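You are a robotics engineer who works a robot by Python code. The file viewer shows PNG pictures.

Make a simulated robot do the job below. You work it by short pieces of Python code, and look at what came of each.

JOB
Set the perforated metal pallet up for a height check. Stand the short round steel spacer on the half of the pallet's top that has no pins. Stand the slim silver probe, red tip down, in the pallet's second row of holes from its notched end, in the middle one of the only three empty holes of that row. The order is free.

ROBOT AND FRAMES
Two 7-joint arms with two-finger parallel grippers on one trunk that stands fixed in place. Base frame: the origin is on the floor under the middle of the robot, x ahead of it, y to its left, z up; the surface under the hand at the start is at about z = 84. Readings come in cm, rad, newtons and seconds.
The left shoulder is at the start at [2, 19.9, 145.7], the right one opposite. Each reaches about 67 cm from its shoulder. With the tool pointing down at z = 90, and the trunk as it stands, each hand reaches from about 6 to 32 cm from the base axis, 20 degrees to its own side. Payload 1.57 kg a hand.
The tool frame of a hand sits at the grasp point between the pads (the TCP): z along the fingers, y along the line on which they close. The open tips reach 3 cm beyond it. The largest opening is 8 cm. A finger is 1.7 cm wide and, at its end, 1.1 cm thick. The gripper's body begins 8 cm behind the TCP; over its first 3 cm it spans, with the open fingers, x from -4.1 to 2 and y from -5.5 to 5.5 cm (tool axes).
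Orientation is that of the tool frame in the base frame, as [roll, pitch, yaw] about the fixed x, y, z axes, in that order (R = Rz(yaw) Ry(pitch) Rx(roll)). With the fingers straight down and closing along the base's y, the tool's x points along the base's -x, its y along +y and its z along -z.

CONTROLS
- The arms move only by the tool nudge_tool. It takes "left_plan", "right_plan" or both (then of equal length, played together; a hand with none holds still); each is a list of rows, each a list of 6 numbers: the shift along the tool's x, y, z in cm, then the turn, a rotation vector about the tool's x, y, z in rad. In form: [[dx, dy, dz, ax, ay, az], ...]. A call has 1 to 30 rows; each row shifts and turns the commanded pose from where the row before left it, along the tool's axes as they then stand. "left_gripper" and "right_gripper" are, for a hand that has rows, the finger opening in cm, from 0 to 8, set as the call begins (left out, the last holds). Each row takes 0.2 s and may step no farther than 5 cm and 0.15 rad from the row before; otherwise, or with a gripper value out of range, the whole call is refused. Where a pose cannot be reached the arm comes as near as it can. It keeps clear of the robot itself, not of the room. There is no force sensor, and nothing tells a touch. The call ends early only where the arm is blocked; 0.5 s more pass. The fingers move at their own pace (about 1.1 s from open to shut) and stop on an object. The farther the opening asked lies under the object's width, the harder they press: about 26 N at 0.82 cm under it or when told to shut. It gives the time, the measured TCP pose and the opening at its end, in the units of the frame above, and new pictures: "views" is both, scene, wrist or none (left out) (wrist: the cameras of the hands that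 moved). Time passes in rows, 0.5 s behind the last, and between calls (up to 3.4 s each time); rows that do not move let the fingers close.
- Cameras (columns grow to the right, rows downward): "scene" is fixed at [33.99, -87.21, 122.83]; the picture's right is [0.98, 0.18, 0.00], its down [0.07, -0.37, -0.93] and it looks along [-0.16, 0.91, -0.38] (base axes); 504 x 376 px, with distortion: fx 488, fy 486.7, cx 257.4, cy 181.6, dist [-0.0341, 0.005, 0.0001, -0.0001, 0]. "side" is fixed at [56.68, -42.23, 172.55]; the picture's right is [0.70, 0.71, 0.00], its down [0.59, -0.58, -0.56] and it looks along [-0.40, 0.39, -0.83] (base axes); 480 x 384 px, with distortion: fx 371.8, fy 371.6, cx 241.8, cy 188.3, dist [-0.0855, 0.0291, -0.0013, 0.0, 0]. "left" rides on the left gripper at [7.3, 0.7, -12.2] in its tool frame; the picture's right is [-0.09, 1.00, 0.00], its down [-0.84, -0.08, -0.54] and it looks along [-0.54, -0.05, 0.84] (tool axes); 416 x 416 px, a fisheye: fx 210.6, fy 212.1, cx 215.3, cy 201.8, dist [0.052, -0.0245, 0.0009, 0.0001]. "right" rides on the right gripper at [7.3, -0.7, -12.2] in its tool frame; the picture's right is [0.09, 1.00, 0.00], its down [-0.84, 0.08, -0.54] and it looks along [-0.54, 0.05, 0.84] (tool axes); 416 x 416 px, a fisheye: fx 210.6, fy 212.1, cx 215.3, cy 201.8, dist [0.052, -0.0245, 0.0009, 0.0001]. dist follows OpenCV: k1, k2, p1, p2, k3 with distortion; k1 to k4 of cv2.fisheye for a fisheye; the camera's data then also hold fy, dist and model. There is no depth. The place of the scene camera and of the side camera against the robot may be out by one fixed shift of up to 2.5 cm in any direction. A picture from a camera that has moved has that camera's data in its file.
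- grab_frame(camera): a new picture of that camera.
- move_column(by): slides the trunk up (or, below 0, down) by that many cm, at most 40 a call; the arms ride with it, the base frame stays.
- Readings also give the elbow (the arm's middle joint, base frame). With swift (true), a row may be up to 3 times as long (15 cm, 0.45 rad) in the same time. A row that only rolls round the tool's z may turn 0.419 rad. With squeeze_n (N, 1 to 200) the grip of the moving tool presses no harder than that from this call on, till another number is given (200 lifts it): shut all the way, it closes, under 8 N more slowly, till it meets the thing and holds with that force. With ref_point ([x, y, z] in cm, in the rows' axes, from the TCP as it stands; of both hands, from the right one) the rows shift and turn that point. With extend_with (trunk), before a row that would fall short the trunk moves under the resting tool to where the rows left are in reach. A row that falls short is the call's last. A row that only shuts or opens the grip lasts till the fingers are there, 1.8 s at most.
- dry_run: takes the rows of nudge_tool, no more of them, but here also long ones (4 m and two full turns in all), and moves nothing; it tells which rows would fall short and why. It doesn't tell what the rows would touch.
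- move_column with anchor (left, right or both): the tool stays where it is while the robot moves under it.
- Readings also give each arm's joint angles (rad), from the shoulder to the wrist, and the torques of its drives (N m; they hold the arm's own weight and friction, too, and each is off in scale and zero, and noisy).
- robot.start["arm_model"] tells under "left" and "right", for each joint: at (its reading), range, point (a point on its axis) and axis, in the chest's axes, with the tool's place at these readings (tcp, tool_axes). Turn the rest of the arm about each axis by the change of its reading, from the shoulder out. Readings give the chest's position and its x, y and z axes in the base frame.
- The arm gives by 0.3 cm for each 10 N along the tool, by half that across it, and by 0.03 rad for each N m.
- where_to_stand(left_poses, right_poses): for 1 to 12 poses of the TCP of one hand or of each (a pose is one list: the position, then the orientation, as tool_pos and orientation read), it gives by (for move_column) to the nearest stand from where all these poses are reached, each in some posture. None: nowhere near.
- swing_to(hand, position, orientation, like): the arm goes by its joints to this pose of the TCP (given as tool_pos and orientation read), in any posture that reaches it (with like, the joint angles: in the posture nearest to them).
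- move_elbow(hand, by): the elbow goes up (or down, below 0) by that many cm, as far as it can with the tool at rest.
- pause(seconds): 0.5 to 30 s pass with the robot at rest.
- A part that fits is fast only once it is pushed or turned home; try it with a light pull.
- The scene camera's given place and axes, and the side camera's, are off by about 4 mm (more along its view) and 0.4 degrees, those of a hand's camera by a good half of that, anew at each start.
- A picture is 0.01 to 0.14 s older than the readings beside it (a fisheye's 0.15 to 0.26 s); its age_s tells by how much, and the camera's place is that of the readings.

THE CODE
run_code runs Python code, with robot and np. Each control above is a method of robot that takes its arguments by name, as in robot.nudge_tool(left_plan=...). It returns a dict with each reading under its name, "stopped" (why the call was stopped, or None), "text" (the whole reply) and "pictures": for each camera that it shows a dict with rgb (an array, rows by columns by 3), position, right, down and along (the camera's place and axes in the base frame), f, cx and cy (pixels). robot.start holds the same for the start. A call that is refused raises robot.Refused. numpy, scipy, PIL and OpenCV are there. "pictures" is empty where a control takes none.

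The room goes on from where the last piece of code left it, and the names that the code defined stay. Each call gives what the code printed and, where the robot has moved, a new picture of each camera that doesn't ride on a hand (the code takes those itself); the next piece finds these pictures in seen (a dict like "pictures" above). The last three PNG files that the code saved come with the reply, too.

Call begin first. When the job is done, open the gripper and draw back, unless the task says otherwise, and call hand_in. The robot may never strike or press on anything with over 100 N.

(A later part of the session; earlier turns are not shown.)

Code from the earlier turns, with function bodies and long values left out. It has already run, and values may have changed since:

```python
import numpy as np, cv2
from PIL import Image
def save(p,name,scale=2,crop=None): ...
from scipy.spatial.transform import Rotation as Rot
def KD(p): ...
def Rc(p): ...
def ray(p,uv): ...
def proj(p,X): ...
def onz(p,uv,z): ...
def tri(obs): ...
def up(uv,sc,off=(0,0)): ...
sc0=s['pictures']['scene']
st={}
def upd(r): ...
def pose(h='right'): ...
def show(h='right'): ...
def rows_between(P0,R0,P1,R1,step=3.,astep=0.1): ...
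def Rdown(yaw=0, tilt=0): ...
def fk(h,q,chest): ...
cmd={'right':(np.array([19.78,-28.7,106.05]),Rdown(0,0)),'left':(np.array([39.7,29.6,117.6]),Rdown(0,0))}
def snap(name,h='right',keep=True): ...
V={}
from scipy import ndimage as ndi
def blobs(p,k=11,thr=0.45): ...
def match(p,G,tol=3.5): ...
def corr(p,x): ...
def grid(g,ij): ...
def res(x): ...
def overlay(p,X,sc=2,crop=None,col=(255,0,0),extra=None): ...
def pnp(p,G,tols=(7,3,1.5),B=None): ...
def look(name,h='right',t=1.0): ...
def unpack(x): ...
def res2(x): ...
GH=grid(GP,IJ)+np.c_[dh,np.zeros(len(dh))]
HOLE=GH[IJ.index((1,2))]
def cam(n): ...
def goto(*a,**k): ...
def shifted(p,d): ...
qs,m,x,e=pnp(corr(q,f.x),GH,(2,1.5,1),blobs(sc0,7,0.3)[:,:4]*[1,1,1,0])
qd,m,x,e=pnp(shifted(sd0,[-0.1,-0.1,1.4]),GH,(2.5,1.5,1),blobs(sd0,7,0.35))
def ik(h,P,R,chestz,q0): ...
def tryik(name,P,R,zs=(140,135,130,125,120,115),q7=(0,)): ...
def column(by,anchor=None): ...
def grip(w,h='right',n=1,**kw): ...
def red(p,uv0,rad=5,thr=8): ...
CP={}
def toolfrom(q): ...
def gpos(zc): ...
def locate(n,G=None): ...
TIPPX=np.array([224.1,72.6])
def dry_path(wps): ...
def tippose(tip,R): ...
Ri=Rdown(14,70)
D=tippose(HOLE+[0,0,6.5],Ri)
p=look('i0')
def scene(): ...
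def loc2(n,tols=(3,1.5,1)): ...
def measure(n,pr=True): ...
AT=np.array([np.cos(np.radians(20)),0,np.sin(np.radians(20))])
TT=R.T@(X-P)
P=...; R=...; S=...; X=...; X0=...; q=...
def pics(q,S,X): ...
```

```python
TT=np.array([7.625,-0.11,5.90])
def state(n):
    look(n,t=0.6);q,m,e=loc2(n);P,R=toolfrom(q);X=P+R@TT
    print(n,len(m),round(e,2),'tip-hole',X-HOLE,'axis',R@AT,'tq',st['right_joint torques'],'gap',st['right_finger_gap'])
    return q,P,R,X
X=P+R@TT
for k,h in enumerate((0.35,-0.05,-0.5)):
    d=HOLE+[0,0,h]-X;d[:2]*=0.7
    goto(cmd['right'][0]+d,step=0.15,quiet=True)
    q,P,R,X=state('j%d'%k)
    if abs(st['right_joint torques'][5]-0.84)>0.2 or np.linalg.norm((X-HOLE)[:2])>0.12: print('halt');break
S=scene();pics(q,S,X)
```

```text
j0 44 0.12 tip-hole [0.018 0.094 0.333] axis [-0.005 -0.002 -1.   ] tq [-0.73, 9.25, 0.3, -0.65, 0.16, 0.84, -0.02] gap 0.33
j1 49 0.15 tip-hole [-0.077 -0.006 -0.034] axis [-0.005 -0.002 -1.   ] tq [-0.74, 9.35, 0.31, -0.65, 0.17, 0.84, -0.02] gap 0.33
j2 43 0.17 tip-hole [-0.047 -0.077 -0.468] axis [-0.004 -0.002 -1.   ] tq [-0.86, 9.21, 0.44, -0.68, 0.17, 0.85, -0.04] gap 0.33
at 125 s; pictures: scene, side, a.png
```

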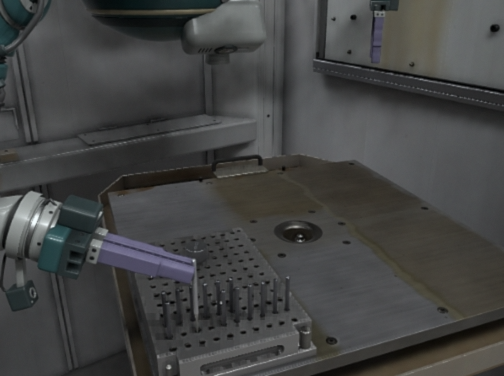

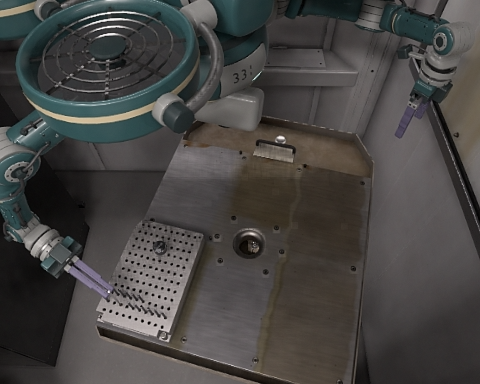

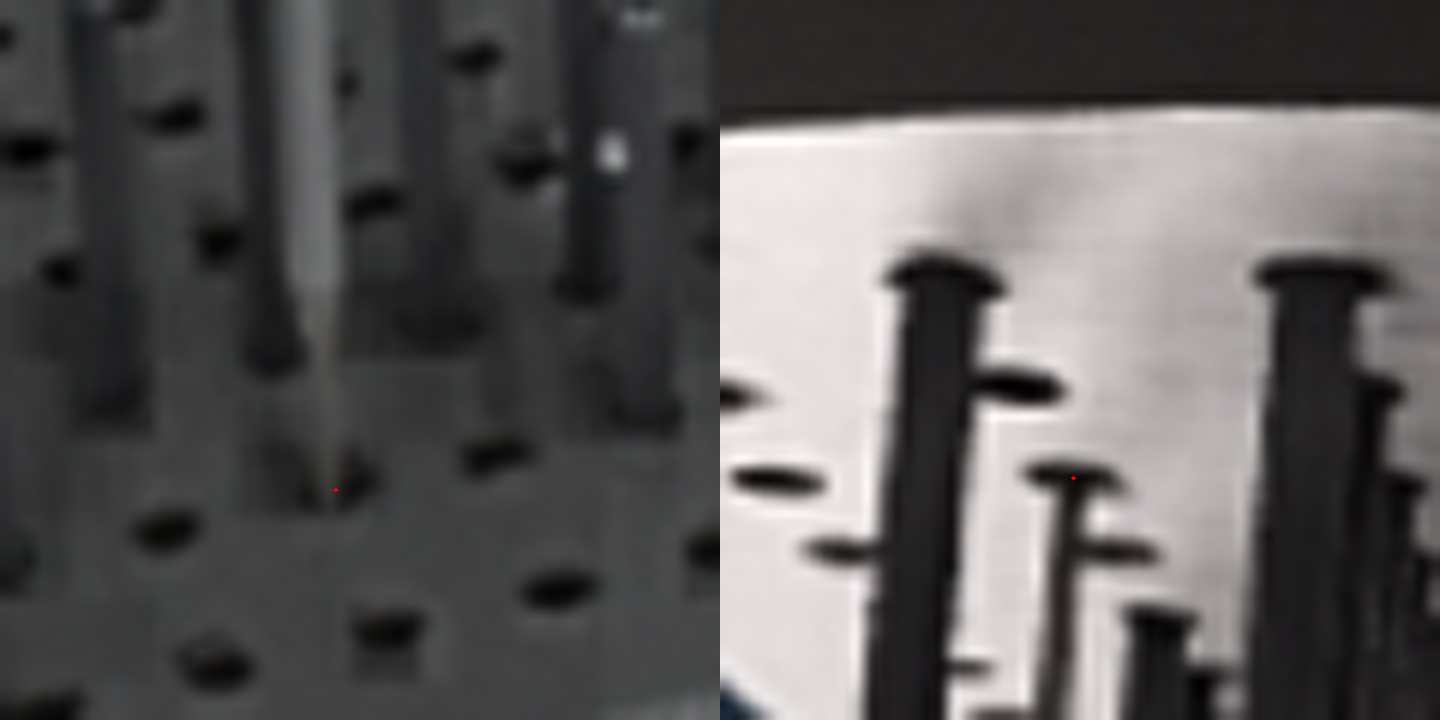

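```python
for k,h in enumerate((-0.9,-1.3,-1.65,-1.95,-2.25,-2.5)):
    d=HOLE+[0,0,h]-X;d[:2]*=0.4
    goto(cmd['right'][0]+d,step=0.15,quiet=True)
    q,P,R,X=state('k%d'%k)
    if abs(st['right_joint torques'][5]-0.84)>0.2 or np.linalg.norm((X-HOLE)[:2])>0.14: print('halt');break
S=scene()
def pics2(q,S):
    Image.fromarray(np.hstack([overlay(S,[HOLE],8,(150,245,250,355)),overlay(q,[HOLE],8,(175,70,275,180))])).save('a.png')
pics2(q,S)
```

```text
k0 31 0.1 tip-hole [ 0.01   0.082 -0.947] axis [-0.005 -0.002 -1.   ] tq [-0.79, 9.47, 0.49, -0.7, 0.18, 0.83, -0.02] gap 0.33
k1 26 0.17 tip-hole [ 0.014  0.064 -1.304] axis [-0.004 -0.001 -1.   ] tq [-0.83, 9.58, 0.56, -0.67, 0.19, 0.84, -0.02] gap 0.33
k2 26 0.14 tip-hole [ 0.035 -0.072 -1.596] axis [-0.004 -0.002 -1.   ] tq [-0.91, 9.45, 0.6, -0.68, 0.2, 0.85, -0.01] gap 0.33
k3 18 0.17 tip-hole [-0.009  0.031 -1.997] axis [-0.005 -0.002 -1.   ] tq [-0.9, 9.66, 0.66, -0.72, 0.18, 0.83, -0.02] gap 0.33
k4 14 0.12 tip-hole [ 0.113 -0.018 -2.095] axis [-0.001 -0.001 -1.   ] tq [-1.06, 8.89, 0.31, -0.67, 0.17, 0.21, -0.07] gap 0.33
halt
at 132 s; pictures: scene, side, a.png
```

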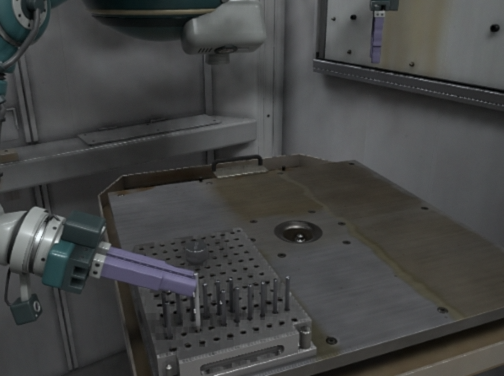

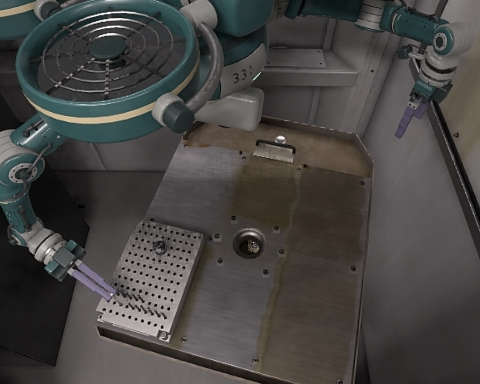

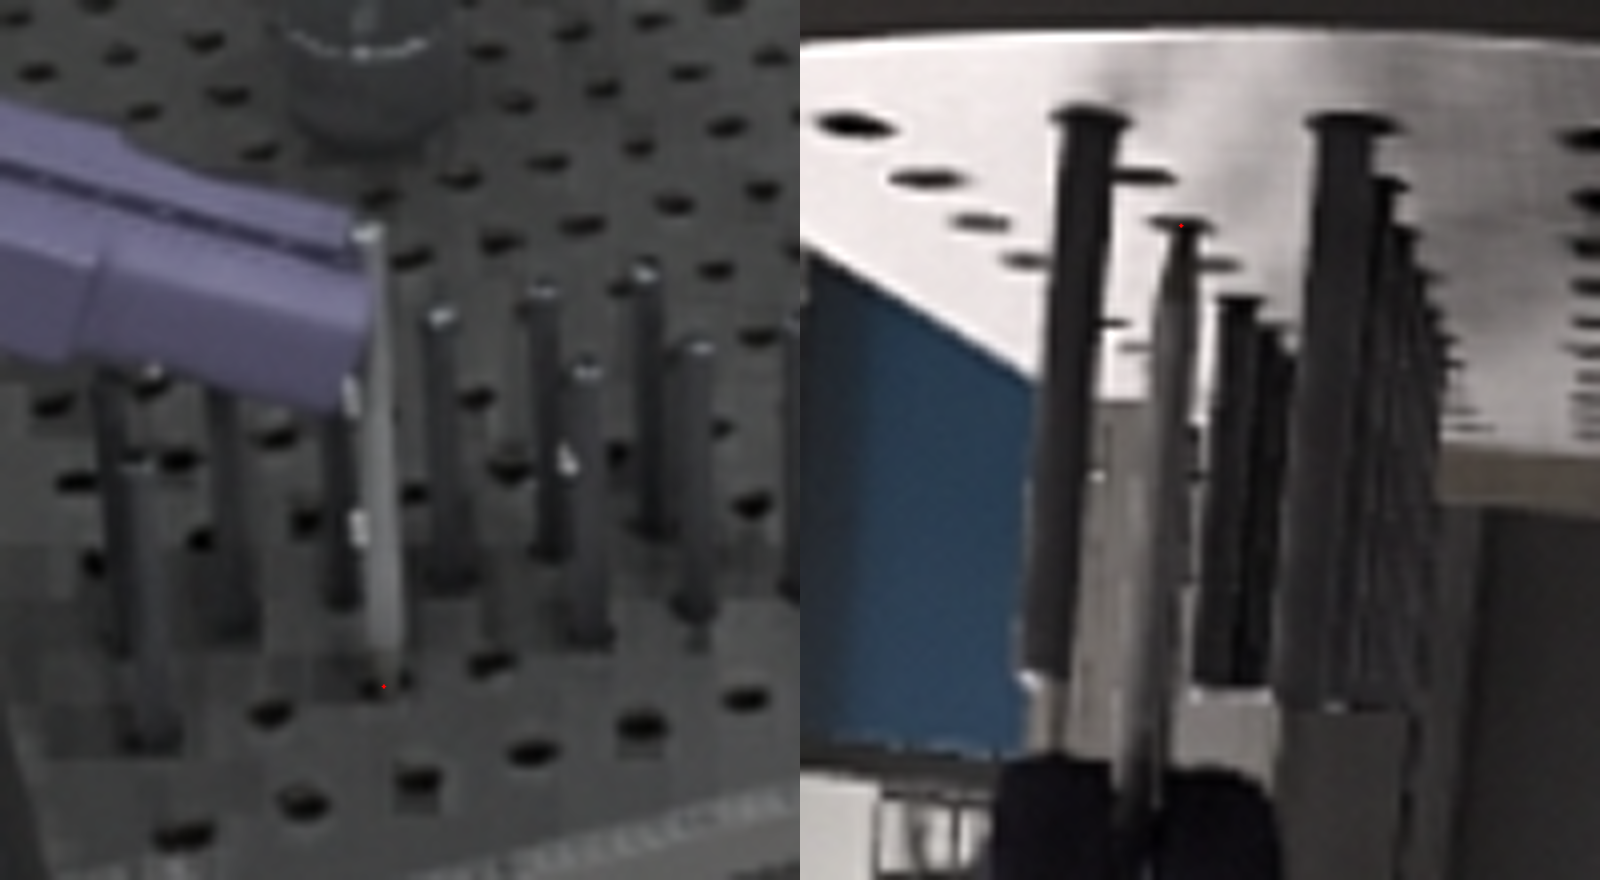

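```python
Ck4=cmd['right'][0].copy()
for n in ('k0','k1','k2','k3','k4'): print(n,V[n]['cmd'][0])
goto(cmd['right'][0]+[0,0,0.25],step=0.15,quiet=True)
q,P,R,X=state('k5')
def avg(camn,n=6):
    return np.mean([robot.grab_frame(camera=camn)['pictures'][camn]['rgb'].astype(float) for i in range(n)],0).astype(np.uint8)
S=dict(qs);S['rgb']=avg('scene');q=dict(q);q['rgb']=avg('right')
def enh(im,lo,hi): return np.clip((im.astype(float)-lo)*255/(hi-lo),0,255).astype(np.uint8)
S2=dict(S);S2['rgb']=enh(S['rgb'],15,130)
line=[HOLE+[0,0,z] for z in (0,0.5,1,2,3,4)]
Image.fromarray(np.hstack([overlay(S2,line,18,(177,290,217,340)),overlay(q,line,18,(203,85,243,135))])).save('a.png')
```

```text
k0 [ 15.491 -45.191  96.632]
k1 [ 15.487 -45.224  96.279]
k2 [ 15.481 -45.25   95.933]
k3 [ 15.467 -45.221  95.579]
k4 [ 15.47  -45.233  95.326]
k5 18 0.11 tip-hole [ 0.1   -0.032 -2.003] axis [-0.003 -0.002 -1.   ] tq [-0.67, 8.96, 0.73, -0.79, 0.2, 0.82, -0.01] gap 0.33
at 133 s; pictures: scene, side, a.png
```

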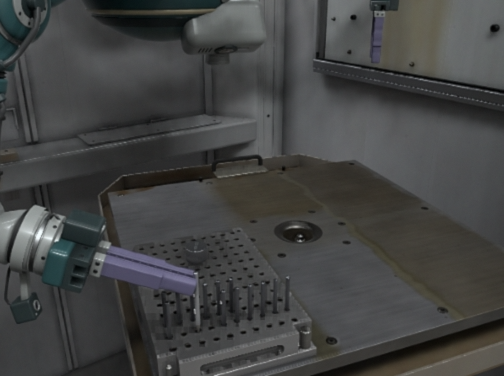

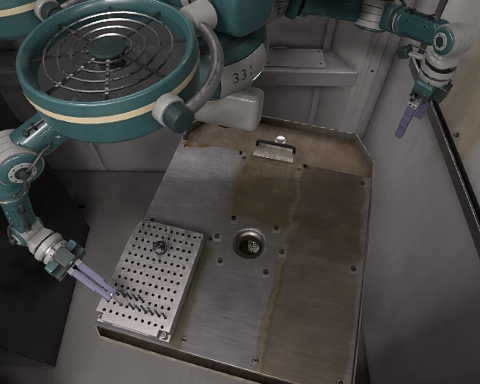

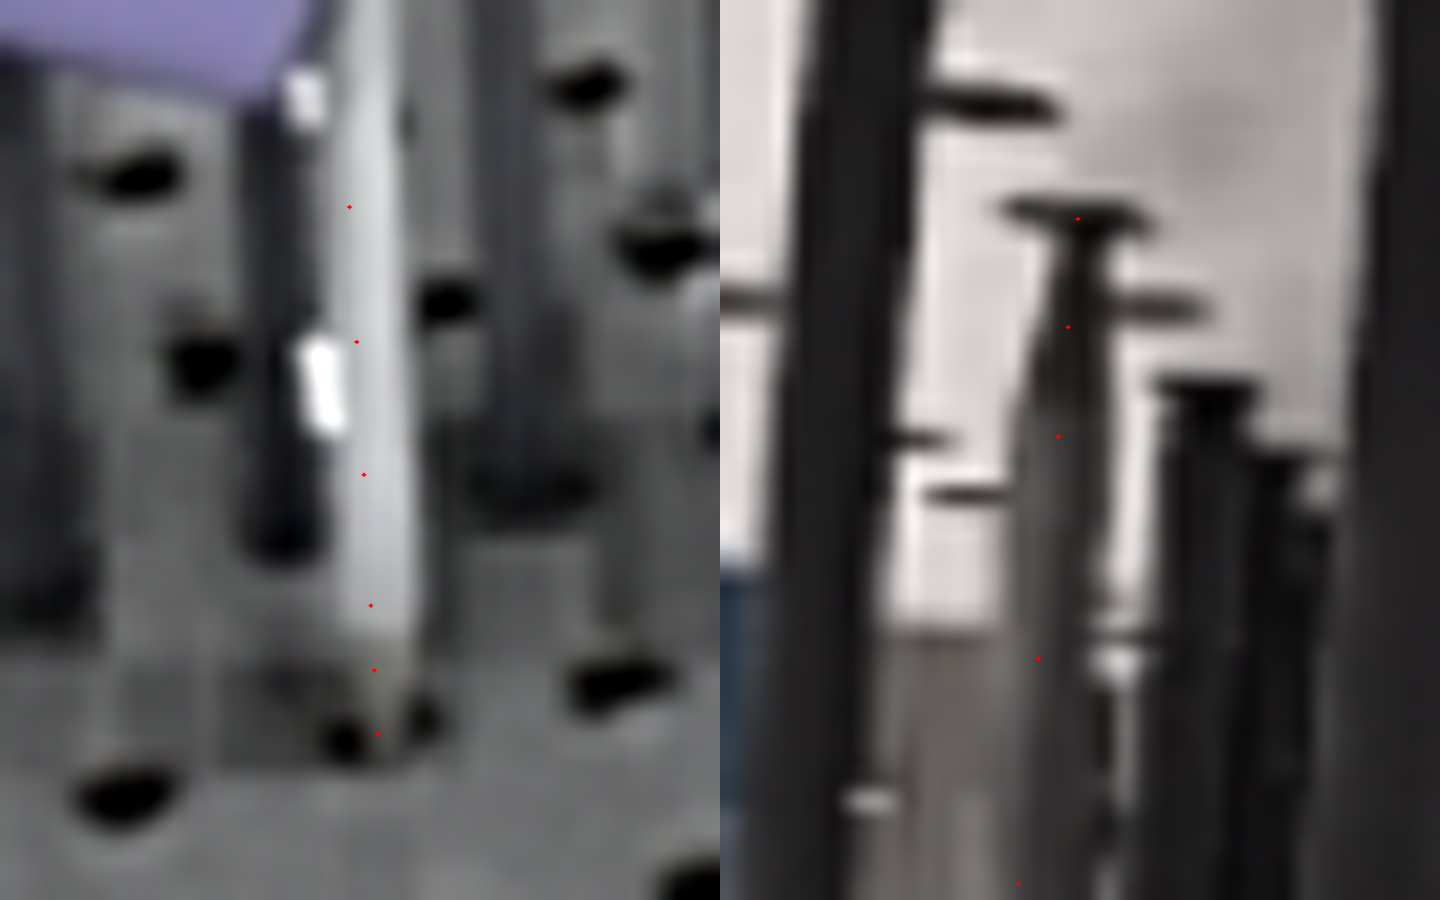

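```python
def probe_x(S):
    # sideways offset of the probe body from the hole's vertical, as the scene camera sees it (cm)
    g=cv2.cvtColor(S['rgb'],cv2.COLOR_RGB2GRAY).astype(np.float32);out=[]
    rt=Rc(S)[0];ts=np.linspace(-0.6,0.6,61)
    for z in (1.2,1.4,1.6,1.8,2.0):
        uv=proj(S,HOLE+[0,0,z]+np.outer(ts,rt));v=ndi.map_coordinates(g,[uv[:,1],uv[:,0]],order=3)
        w=np.clip(v-(v.max()-22),0,None);out.append(w@ts/w.sum())
    return np.mean(out)
def hole_u(q):
    g=cv2.cvtColor(q['rgb'],cv2.COLOR_RGB2GRAY).astype(np.float32);u=proj(q,HOLE);return u
for k,o in enumerate([(-0.08,-0.03),(-0.16,-0.05),(-0.10,-0.14),(-0.12,0.06)]):
    goto(Ck4+[o[0],o[1],0.4],step=0.15,quiet=True)
    goto(Ck4+[o[0],o[1],-0.02],step=0.1,quiet=True)
    q,P,R,X=state('l%d'%k);S=scene();print('    cmd offset',o,'scene x',round(probe_x(S),3))
    if st['right_joint torques'][5]>0.7: print('free');break
    goto(Ck4+[o[0],o[1],0.4],step=0.15,quiet=True)
pics2(q,S)
```

```text
l0 19 0.25 tip-hole [-0.105 -0.061 -2.09 ] axis [ 0.    -0.001 -1.   ] tq [-1.04, 8.68, 0.34, -0.75, 0.17, 0.28, -0.06] gap 0.33
    cmd offset (-0.08, -0.03) scene x -0.149
l1 16 0.29 tip-hole [-0.053 -0.058 -2.088] axis [ 0.003 -0.    -1.   ] tq [-1.18, 8.78, 0.1, -0.78, 0.12, 0.18, -0.05] gap 0.33
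    cmd offset (-0.16, -0.05) scene x -0.126
l2 14 0.11 tip-hole [-0.022 -0.136 -2.098] axis [ 0.001 -0.001 -1.   ] tq [-1.03, 8.75, 0.31, -0.77, 0.15, 0.28, -0.05] gap 0.33
    cmd offset (-0.1, -0.14) scene x -0.126
l3 13 0.12 tip-hole [ 0.045 -0.024 -2.099] axis [ 0.005  0.001 -1.   ] tq [-1.41, 8.1, -0.25, -0.76, 0.05, -0.3, -0.08] gap 0.33
    cmd offset (-0.12, 0.06) scene x -0.141
at 147 s; pictures: scene, side, a.png
```

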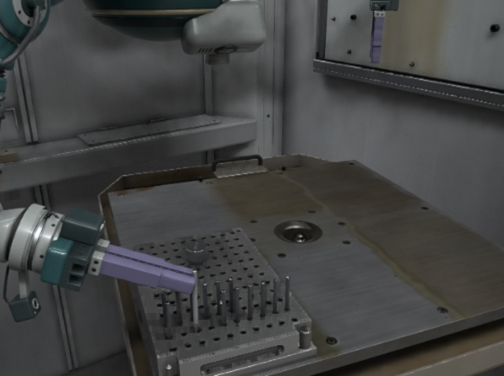

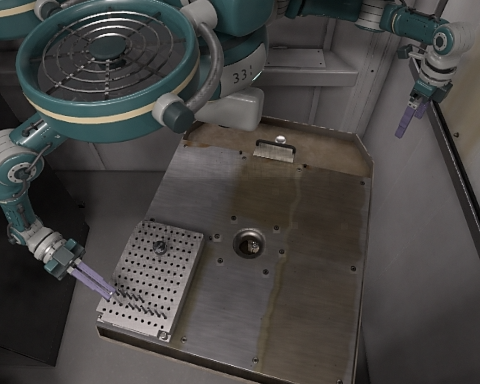

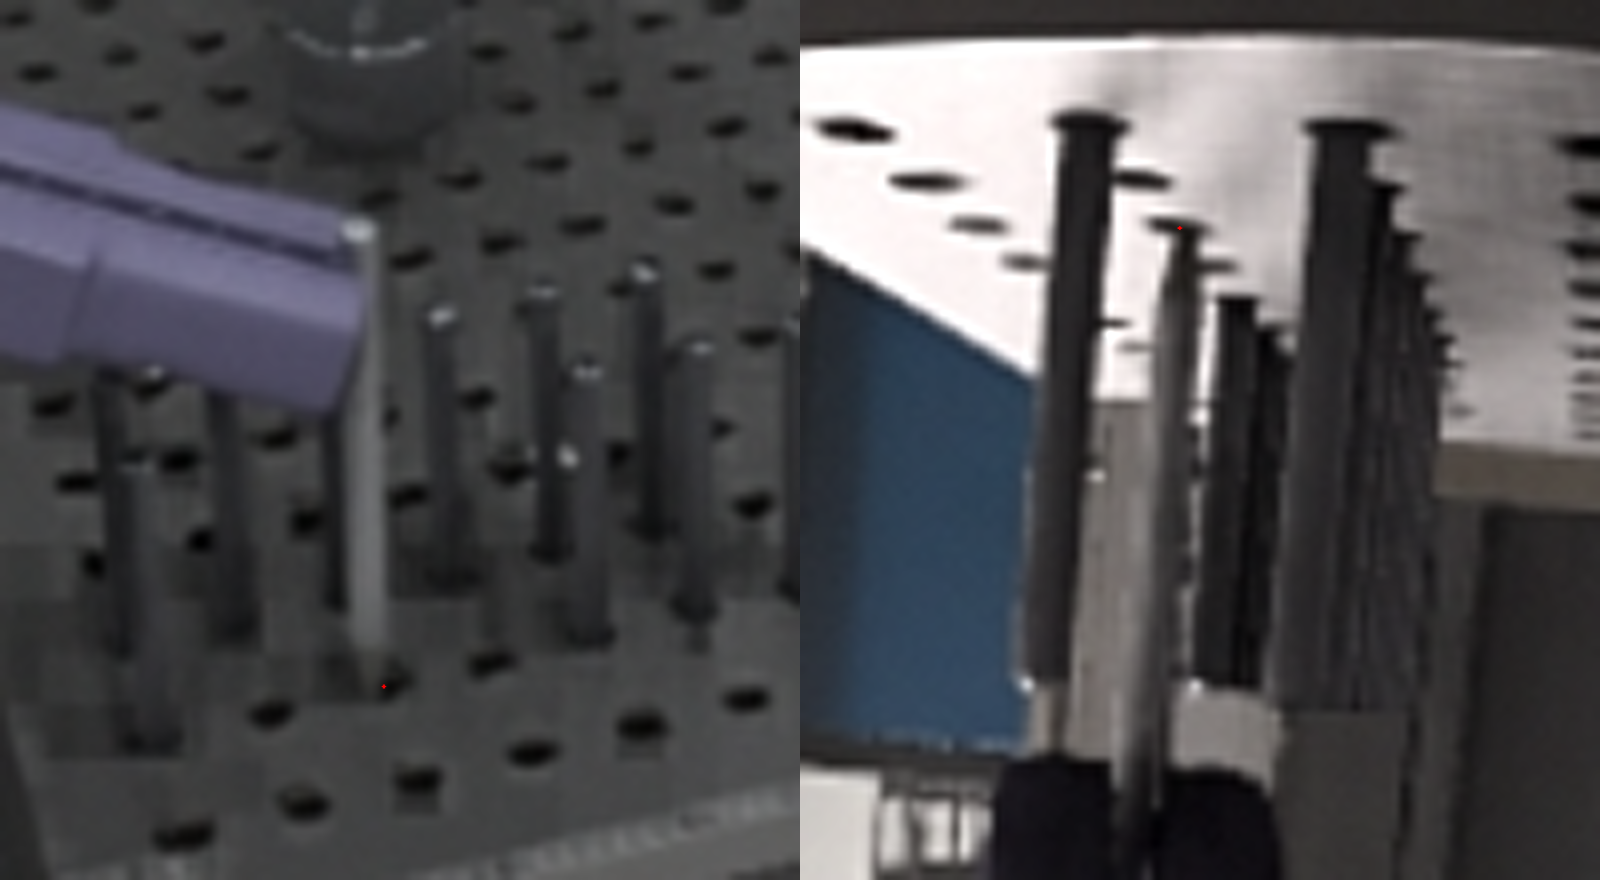

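```python
def rect(p,zs,ts,base=None):
    base=HOLE if base is None else base
    v=base-p['position'];rt=np.array([v[1],-v[0],0]);rt/=np.linalg.norm(rt)   # horizontal, to the viewer's right
    g=cv2.cvtColor(p['rgb'],cv2.COLOR_RGB2GRAY).astype(np.float32)
    X=base+zs[:,None,None]*np.array([0,0,1.])+ts[None,:,None]*rt
    uv=proj(p,X.reshape(-1,3));return ndi.map_coordinates(g,[uv[:,1],uv[:,0]],order=3).reshape(len(zs),len(ts)),rt
def panel(p,hi=None,zmax=8.2):
    zs=np.arange(zmax,-0.6,-0.01);ts=np.arange(-1.0,1.001,0.01)
    im,rt=rect(p,zs,ts);im=np.clip(im*255/(hi or 255),0,255).astype(np.uint8);im=cv2.cvtColor(im,cv2.COLOR_GRAY2RGB)
    im[::6,100]=(255,0,0);im[::6,75]=(0,255,0);im[::6,125]=(0,255,0);im[int(zmax*100),::6]=(255,0,0);return im
q,P,R,X=state('m0');S=dict(qs);S['rgb']=avg('scene',4)
S0=dict(qs);S0['rgb']=sc0['rgb']
ims=[panel(S0,130),panel(V['i3']['scene'],130),panel(S,130),panel(CP['i3']),panel(CP['k3']),panel(CP['k5']),panel(CP['l2']),panel(q)]
Image.fromarray(np.hstack(ims)).save('a.png');print(probe_x(S),rect(S,np.zeros(1),np.zeros(1))[1],rect(q,np.zeros(1),np.zeros(1))[1])
```

```text
m0 17 0.22 tip-hole [-0.063  0.026 -1.858] axis [-0.003 -0.002 -1.   ] tq [-0.87, 8.89, 0.69, -0.77, 0.2, 0.81, -0.03] gap 0.33
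Traceback (most recent call last):
  File "code39", line 15, in <module>
    Image.fromarray(np.hstack(ims)).save('a.png');print(probe_x(S),rect(S,np.zeros(1),np.zeros(1))[1],rect(q,np.zeros(1),np.zeros(1))[1])
                                                                   ~~~~^^^^^^^^^^^^^^^^^^^^^^^^^^^
  File "code39", line 7, in rect
    uv=proj(p,X.reshape(-1,3));return ndi.map_coordinates(g,[uv[:,1],uv[:,0]],order=3).reshape(len(zs),len(ts)),rt
                                                             ~~^^^^^
IndexError: too many indices for array: array is 1-dimensional, but 2 were indexed
at 147 s; pictures: scene, side, a.png
```

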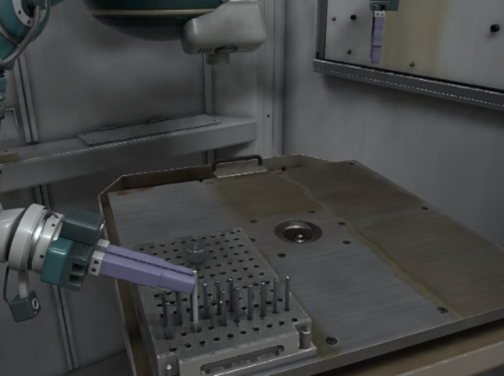

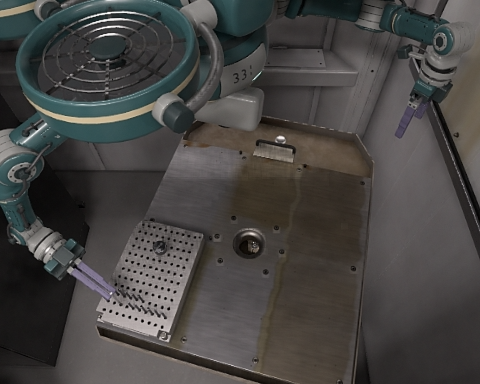

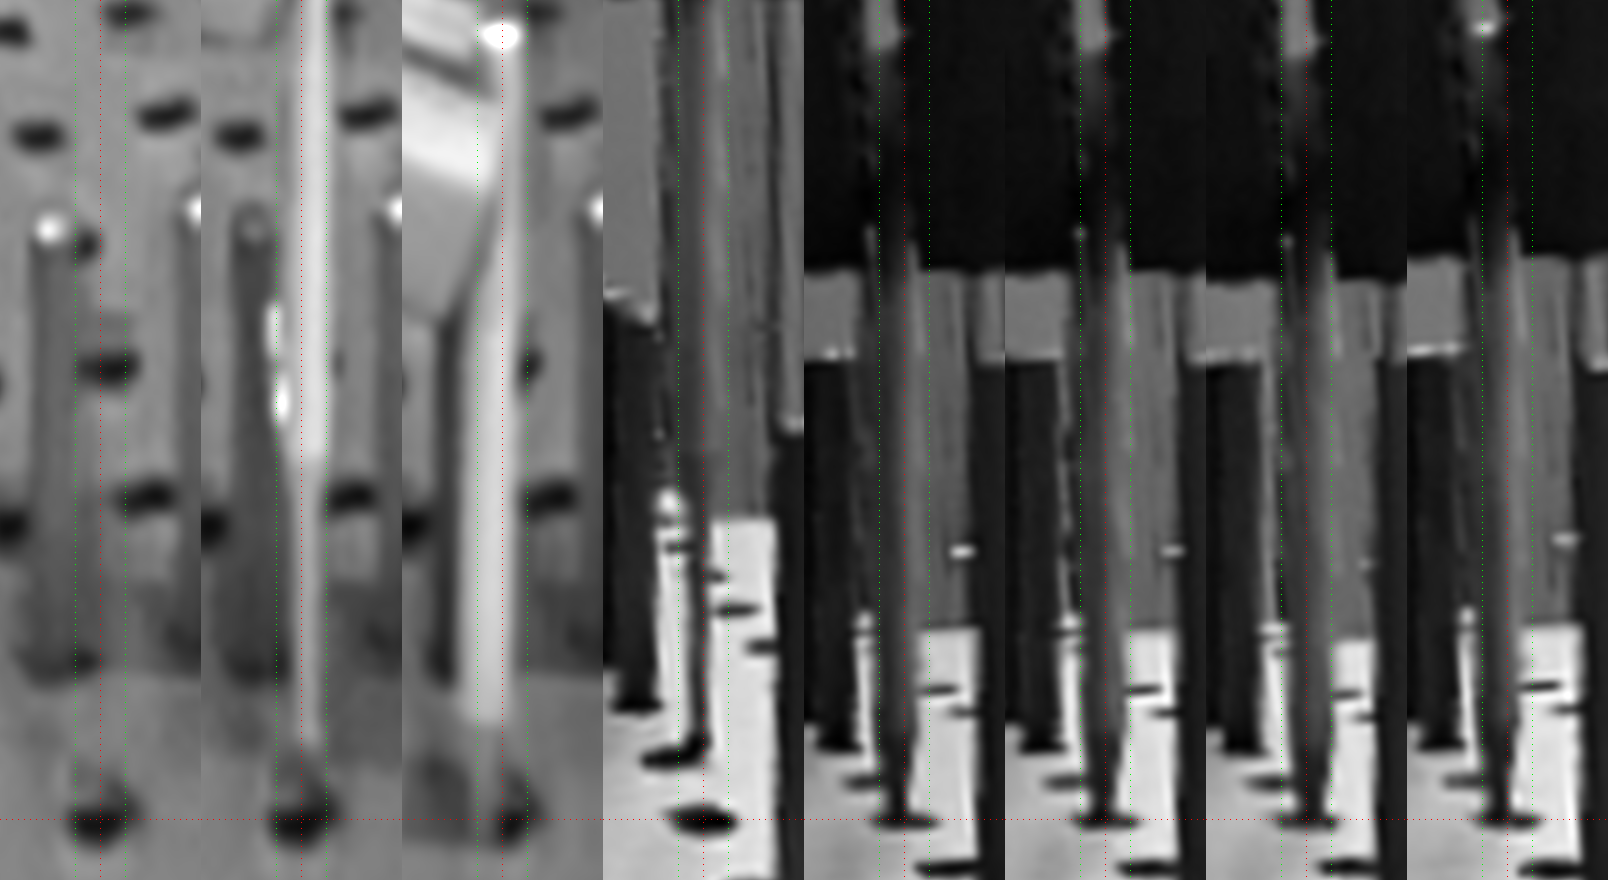

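```python
def rtv(p):
    v=HOLE-p['position'];rt=np.array([v[1],-v[0],0]);return rt/np.linalg.norm(rt)
def offs(q,S):
    ts=np.arange(-0.45,0.451,0.01)
    im,_=rect(q,np.array([0.18,0.22,0.26]),ts);v=im.mean(0);w=np.clip(120-v,0,None);a=w@ts/w.sum()
    im,_=rect(q,np.array([-0.06,-0.03]),np.arange(-0.6,0.601,0.01));v=im.mean(0);w=np.clip(150-v,0,60);hc=w@np.arange(-0.6,0.601,0.01)/w.sum()
    ts=np.arange(-0.6,0.601,0.01)
    im,_=rect(S,np.array([1.15,1.3,1.45]),ts);v=im.mean(0);w=np.clip(v-(v.max()-22),0,8);b=w@ts/w.sum()-0.02
    d=np.linalg.solve(np.array([rtv(q)[:2],rtv(S)[:2]]),[a,b])
    print('    wrist off %.3f (hole seen at %.3f) scene off %.3f'%(a,hc,b),'-> xy',d,'cmd',cmd['right'][0]-Ck4)
    return d
def so(n):
    q,P,R,X=state(n);S=dict(qs);S['rgb']=avg('scene',2);V[n]['scene']=S;return q,S,X,offs(q,S)
d=offs(q,S)
for k in range(5):
    tgt=cmd['right'][0].copy();tgt[:2]-=0.75*d;tgt[2]=Ck4[2]+0.3
    goto(tgt+[0,0,0.25],quiet=True);goto(tgt,step=0.1,quiet=True)
    q,S,X,d=so('n%d'%k)
    if np.linalg.norm(d)<0.035: break
Image.fromarray(np.hstack([panel(S,130),panel(q)])).save('a.png')
```

```text
wrist off -0.085 (hole seen at 0.002) scene off -0.170 -> xy [-0.19   0.034] cmd [-0.12  0.06  0.4 ]
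n0 9 0.45 tip-hole [ 0.188  0.04  -2.302] axis [ 0.046  0.037 -0.998] tq [-0.83, 9.24, 0.66, -0.73, 0.2, 0.83, -0.02] gap 0.33
    wrist off 0.015 (hole seen at -0.099) scene off -0.084 -> xy [-0.076 -0.039] cmd [0.022 0.035 0.3  ]
n1 17 0.17 tip-hole [ 0.038 -0.012 -1.874] axis [-0.003 -0.003 -1.   ] tq [-0.87, 9.77, 0.67, -0.71, 0.2, 0.83, -0.02] gap 0.33
    wrist off -0.028 (hole seen at 0.023) scene off -0.002 -> xy [-0.011  0.026] cmd [0.079 0.064 0.3  ]
at 151 s; pictures: scene, side, a.png
```

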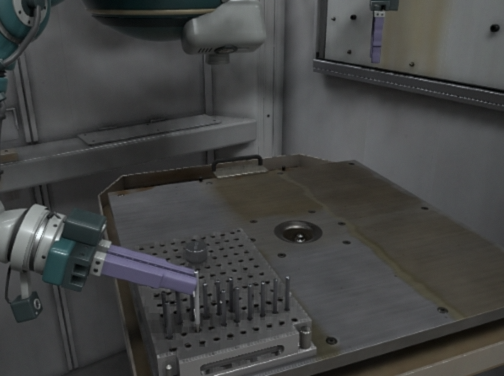

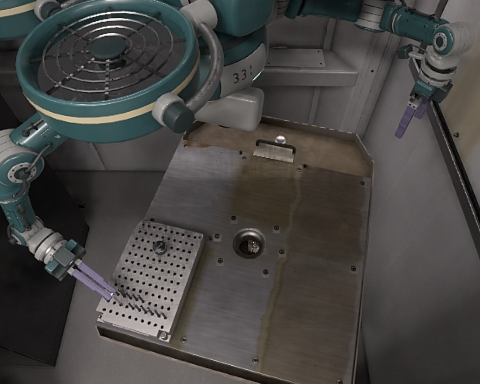

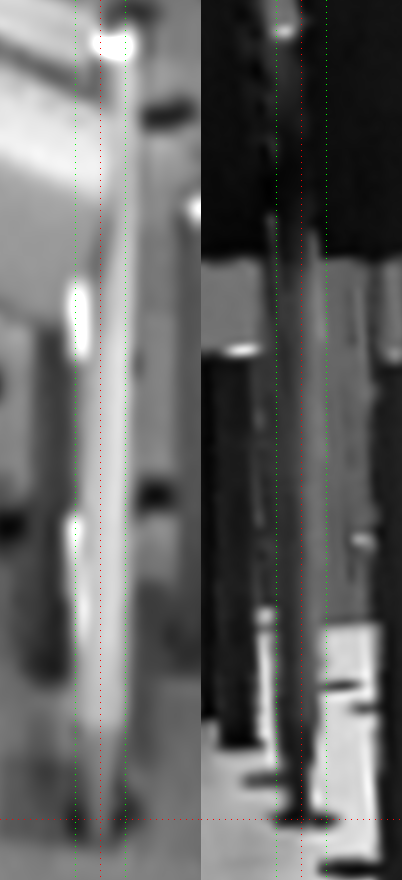

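```python
Cn=cmd['right'][0].copy()
tgt=Cn+[0,-0.035,0];tgt[2]=Ck4[2]
goto(tgt,step=0.1,quiet=True)
q,S,X,d=so('o0')
Image.fromarray(np.hstack([panel(S,130),panel(q)])).save('a.png')
```

```text
o0 14 0.19 tip-hole [ 0.125  0.021 -2.097] axis [-0.001 -0.002 -1.   ] tq [-1.07, 8.67, 0.32, -0.74, 0.13, 0.23, -0.06] gap 0.33
    wrist off -0.069 (hole seen at -0.010) scene off -0.019 -> xy [-0.04   0.061] cmd [0.079 0.029 0.   ]
at 153 s; pictures: scene, side, a.png
```

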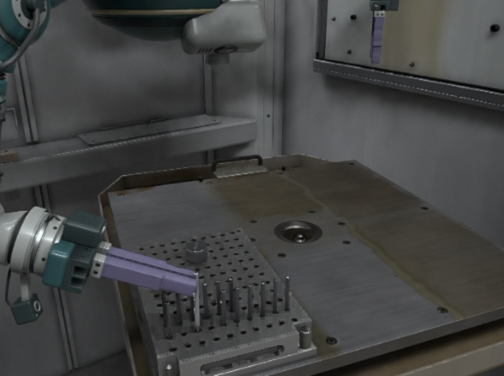

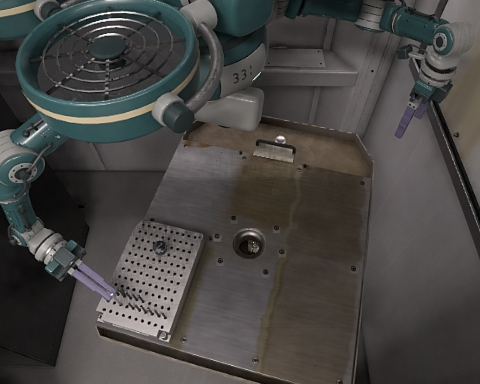

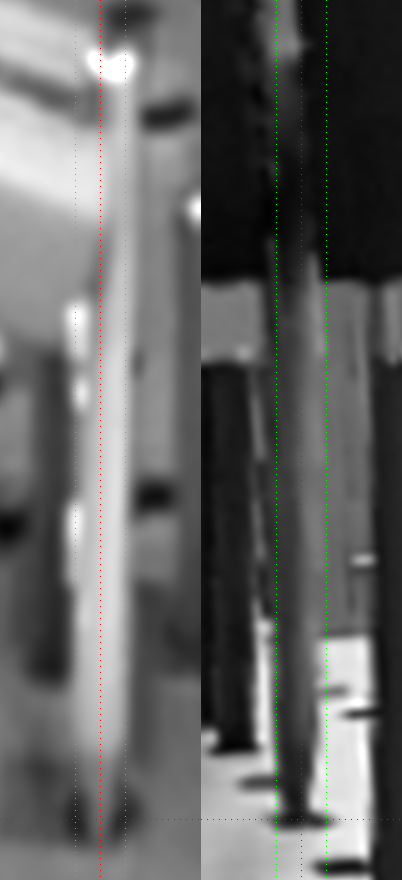

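```python
for k,o in enumerate([(0.08,-0.05),(0.14,-0.09),(0.03,-0.10)]):
    goto([*cmd['right'][0][:2],Ck4[2]+0.5],step=0.15,quiet=True)
    goto(Ck4+[o[0],o[1],0.6],quiet=True)
    goto(Ck4+[o[0],o[1],0.0],step=0.1,quiet=True)
    q,S,X,d=so('o%d'%(k+1))
    if st['right_joint torques'][5]>0.7: print('free');break
Image.fromarray(np.hstack([panel(V['o%d'%i]['scene'],130) for i in range(k+2)]+[panel(CP['o%d'%i]) for i in range(k+2)])).save('a.png')
```

```text
o1 18 0.21 tip-hole [ 0.126 -0.074 -2.1  ] axis [ 0.001 -0.    -1.   ] tq [-1.07, 8.64, 0.2, -0.79, 0.14, 0.18, -0.06] gap 0.33
    wrist off 0.019 (hole seen at 0.004) scene off -0.087 -> xy [-0.078 -0.044] cmd [ 0.08 -0.05  0.  ]
o2 14 0.16 tip-hole [ 0.126 -0.025 -2.101] axis [-0.003 -0.001 -1.   ] tq [-0.85, 9.36, 0.7, -0.75, 0.22, 0.78, -0.02] gap 0.33
    wrist off -0.023 (hole seen at -0.005) scene off -0.059 -> xy [-0.064  0.005] cmd [ 0.14 -0.09  0.  ]
free
at 160 s; pictures: scene, side, a.png
```

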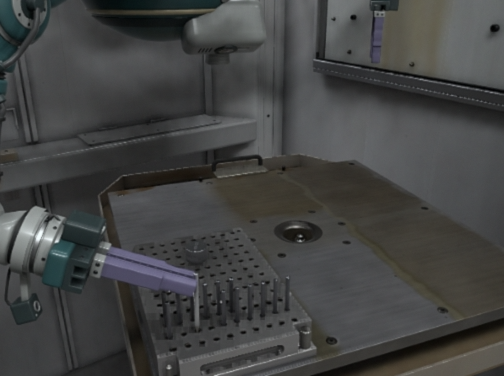

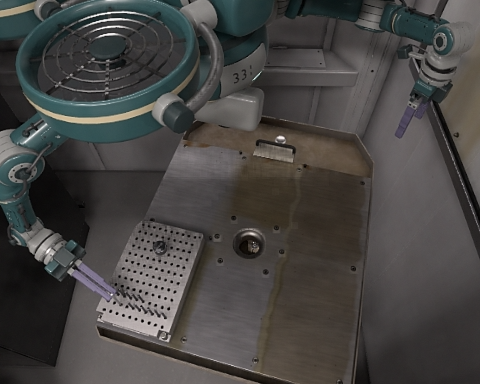

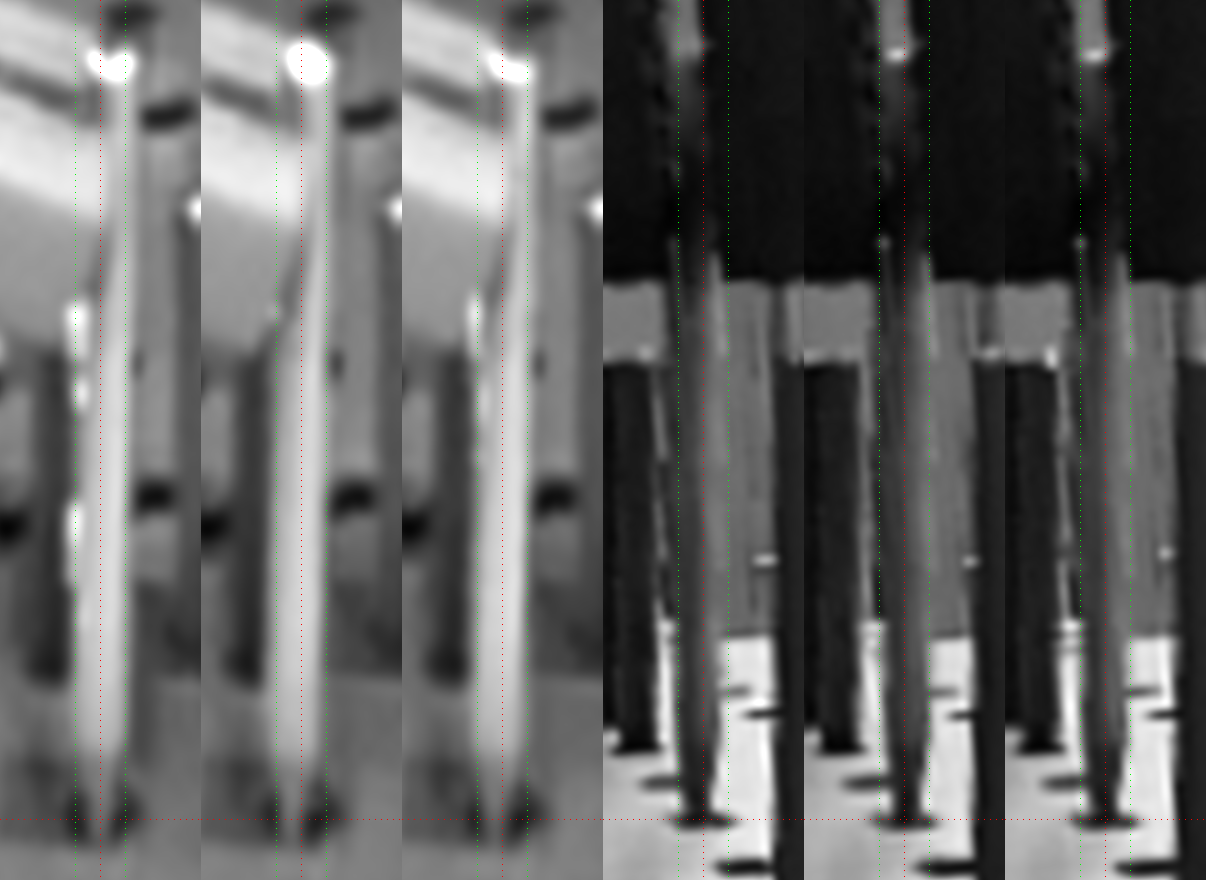

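```python
goto(cmd['right'][0]+[0,0,-0.12],quiet=True)
q,S,X,d=so('o3')
Image.fromarray(np.hstack([panel(S,130),panel(q)])).save('a.png')
```

```text
o3 19 0.22 tip-hole [ 0.252 -0.071 -2.108] axis [ 0.004  0.001 -1.   ] tq [-1.33, 8.25, -0.14, -0.88, 0.1, -0.27, -0.1] gap 0.33
    wrist off 0.006 (hole seen at -0.011) scene off -0.036 -> xy [-0.032 -0.016] cmd [ 0.14 -0.09 -0.12]
at 161 s; pictures: scene, side, a.png
```

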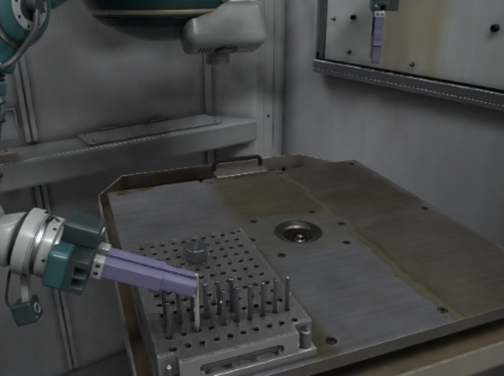

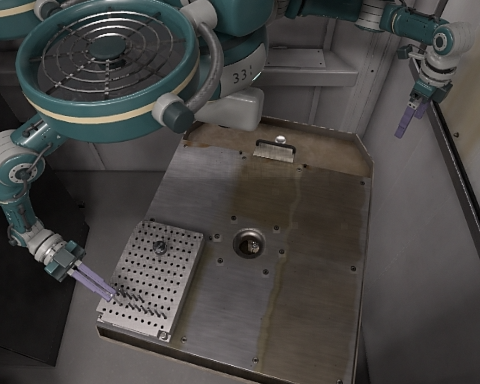

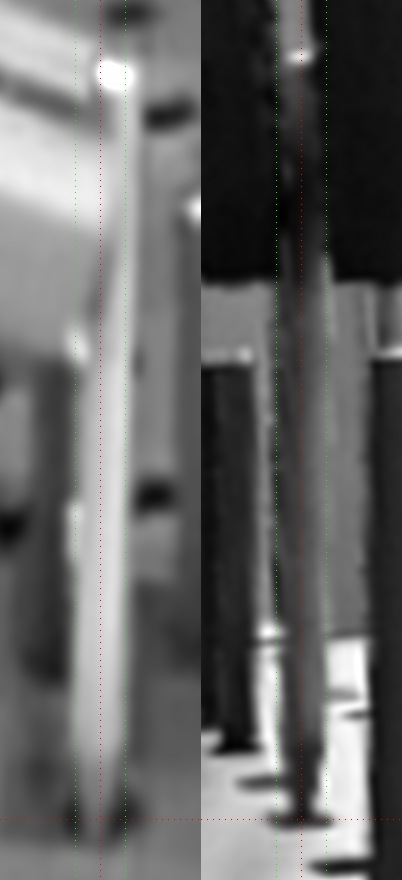

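```python
goto(cmd['right'][0]+[0,0,0.12],quiet=True)
upd(robot.pause(seconds=0.5));print(st['right_joint torques'])
ims=[]
for k,wd in enumerate((0.8,1.3)):
    grip(wd)
    p=look('r%d'%k,t=1.0);S=scene();print(st['right_joint torques'])
    ims.append(np.hstack([S['rgb'][245:355,150:250],p['rgb'][70:180,175:275]]))
save(np.vstack(ims),'a.png',6)
```

```text
[-0.98, 8.45, 0.3, -0.96, 0.19, 0.23, -0.07]
right [15.61, -45.59, 95.07] [3.141, 1.224, -2.896] gap 0.72 q [-0.634, 1.346, -0.988, 1.145, 1.154, 1.374, 0.209] elbow [-1.56, -42.61, 123.11] chest 129.82 stopped None
[-0.81, 9.05, 0.73, -0.83, 0.21, 0.78, -0.02]
right [15.61, -45.6, 95.08] [-3.141, 1.223, -2.895] gap 1.3 q [-0.634, 1.346, -0.988, 1.145, 1.154, 1.374, 0.209] elbow [-1.56, -42.61, 123.11] chest 129.83 stopped None
[-0.91, 9.2, 0.76, -0.79, 0.2, 0.78, -0.02]
at 165 s; pictures: scene, side, a.png
```

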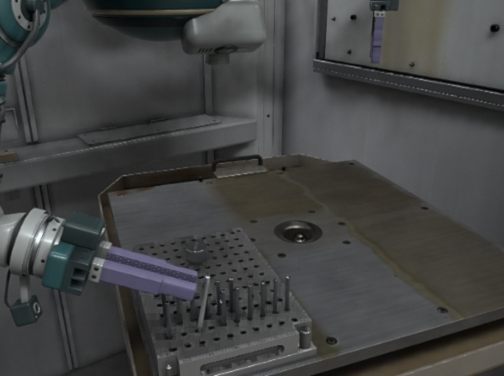

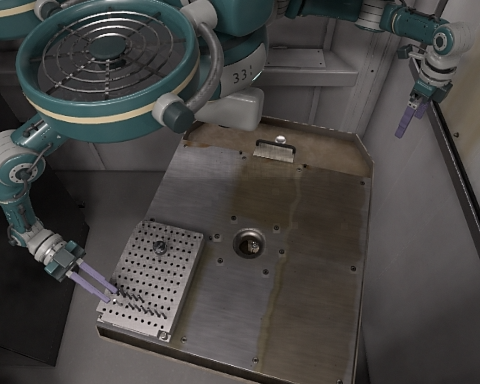

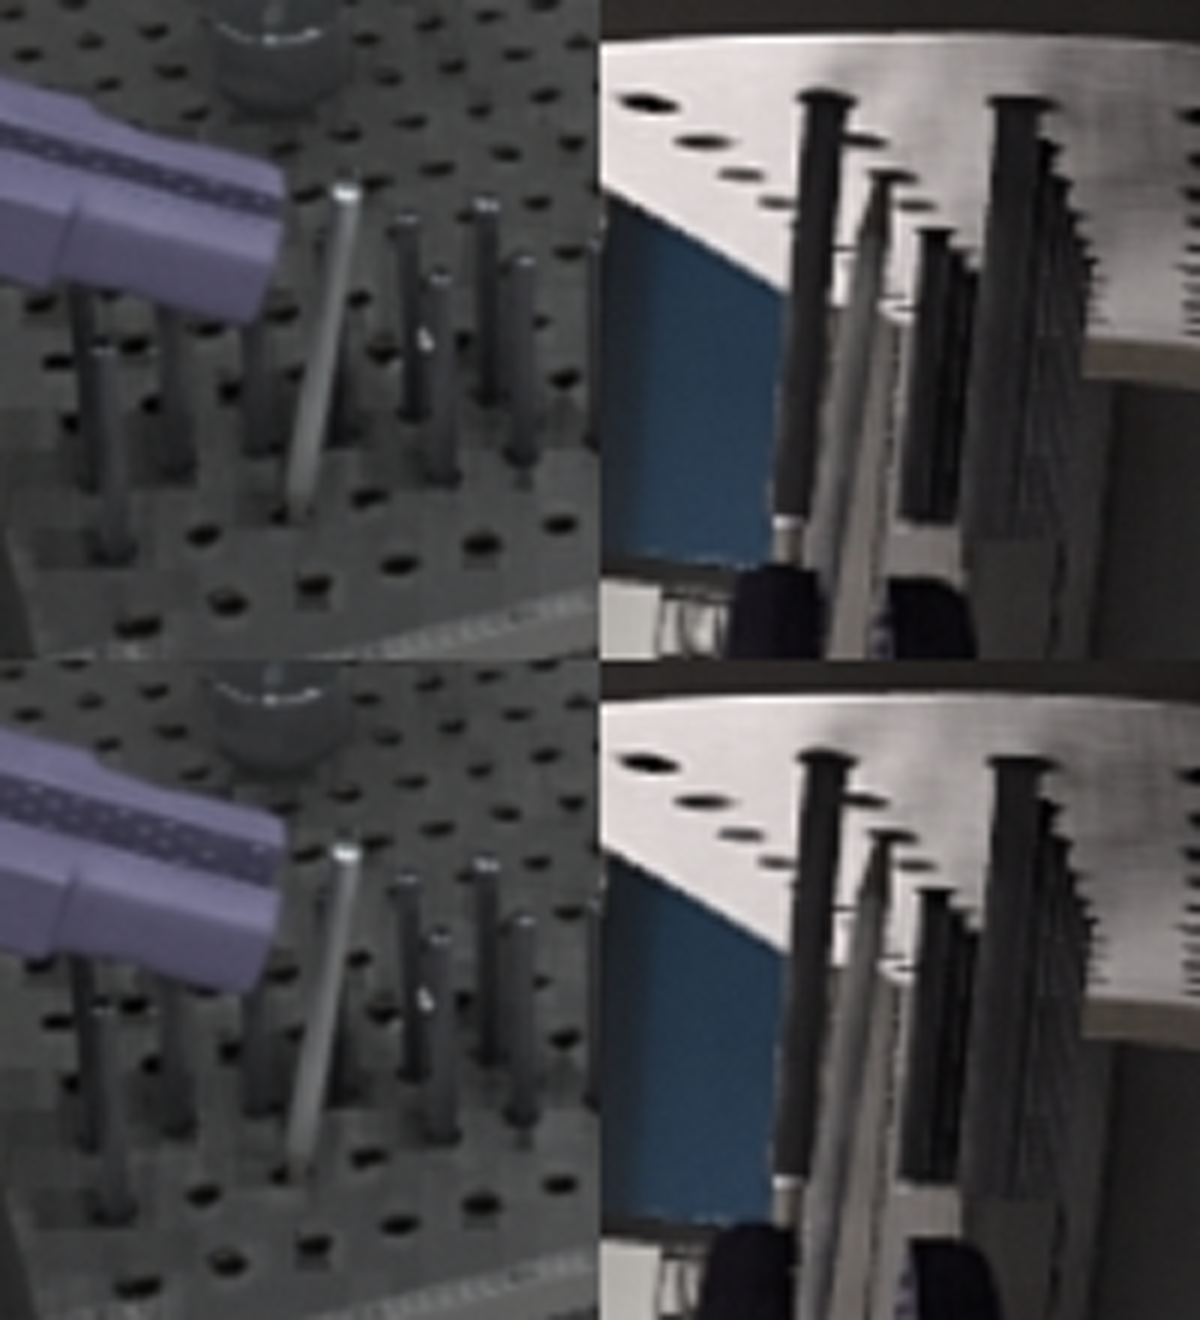

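```python
q,m,e=loc2('r1');print(len(m),e,toolfrom(q)[0]-toolfrom(CP['o3'])[0])
S=dict(qs);S['rgb']=avg('scene',4)
def panelw(p,hi=None,zmax=8.2,w=2.0):
    zs=np.arange(zmax,-0.6,-0.01);ts=np.arange(-w,w+.001,0.01)
    im,rt=rect(p,zs,ts);im=np.clip(im*255/(hi or 255),0,255).astype(np.uint8);im=cv2.cvtColor(im,cv2.COLOR_GRAY2RGB)
    im[::6,int(w*100)]=(255,0,0);im[int(zmax*100),::6]=(255,0,0);return im
Image.fromarray(np.hstack([panelw(S,130),panelw(q,170)])).save('a.png')
sd=dict(qd);sd['rgb']=avg('side',4)
Image.fromarray(overlay(sd,[HOLE,HOLE+[0,0,7.5]],14,(85,275,145,325))).save('b.png')
print(rtv(S),rtv(q))
```

```text
17 0.16339406546033258 [-0.091 -0.032 -0.077]
[0.95  0.313 0.   ] [ 0.291 -0.957  0.   ]
at 165 s; pictures: a.png, b.png
```

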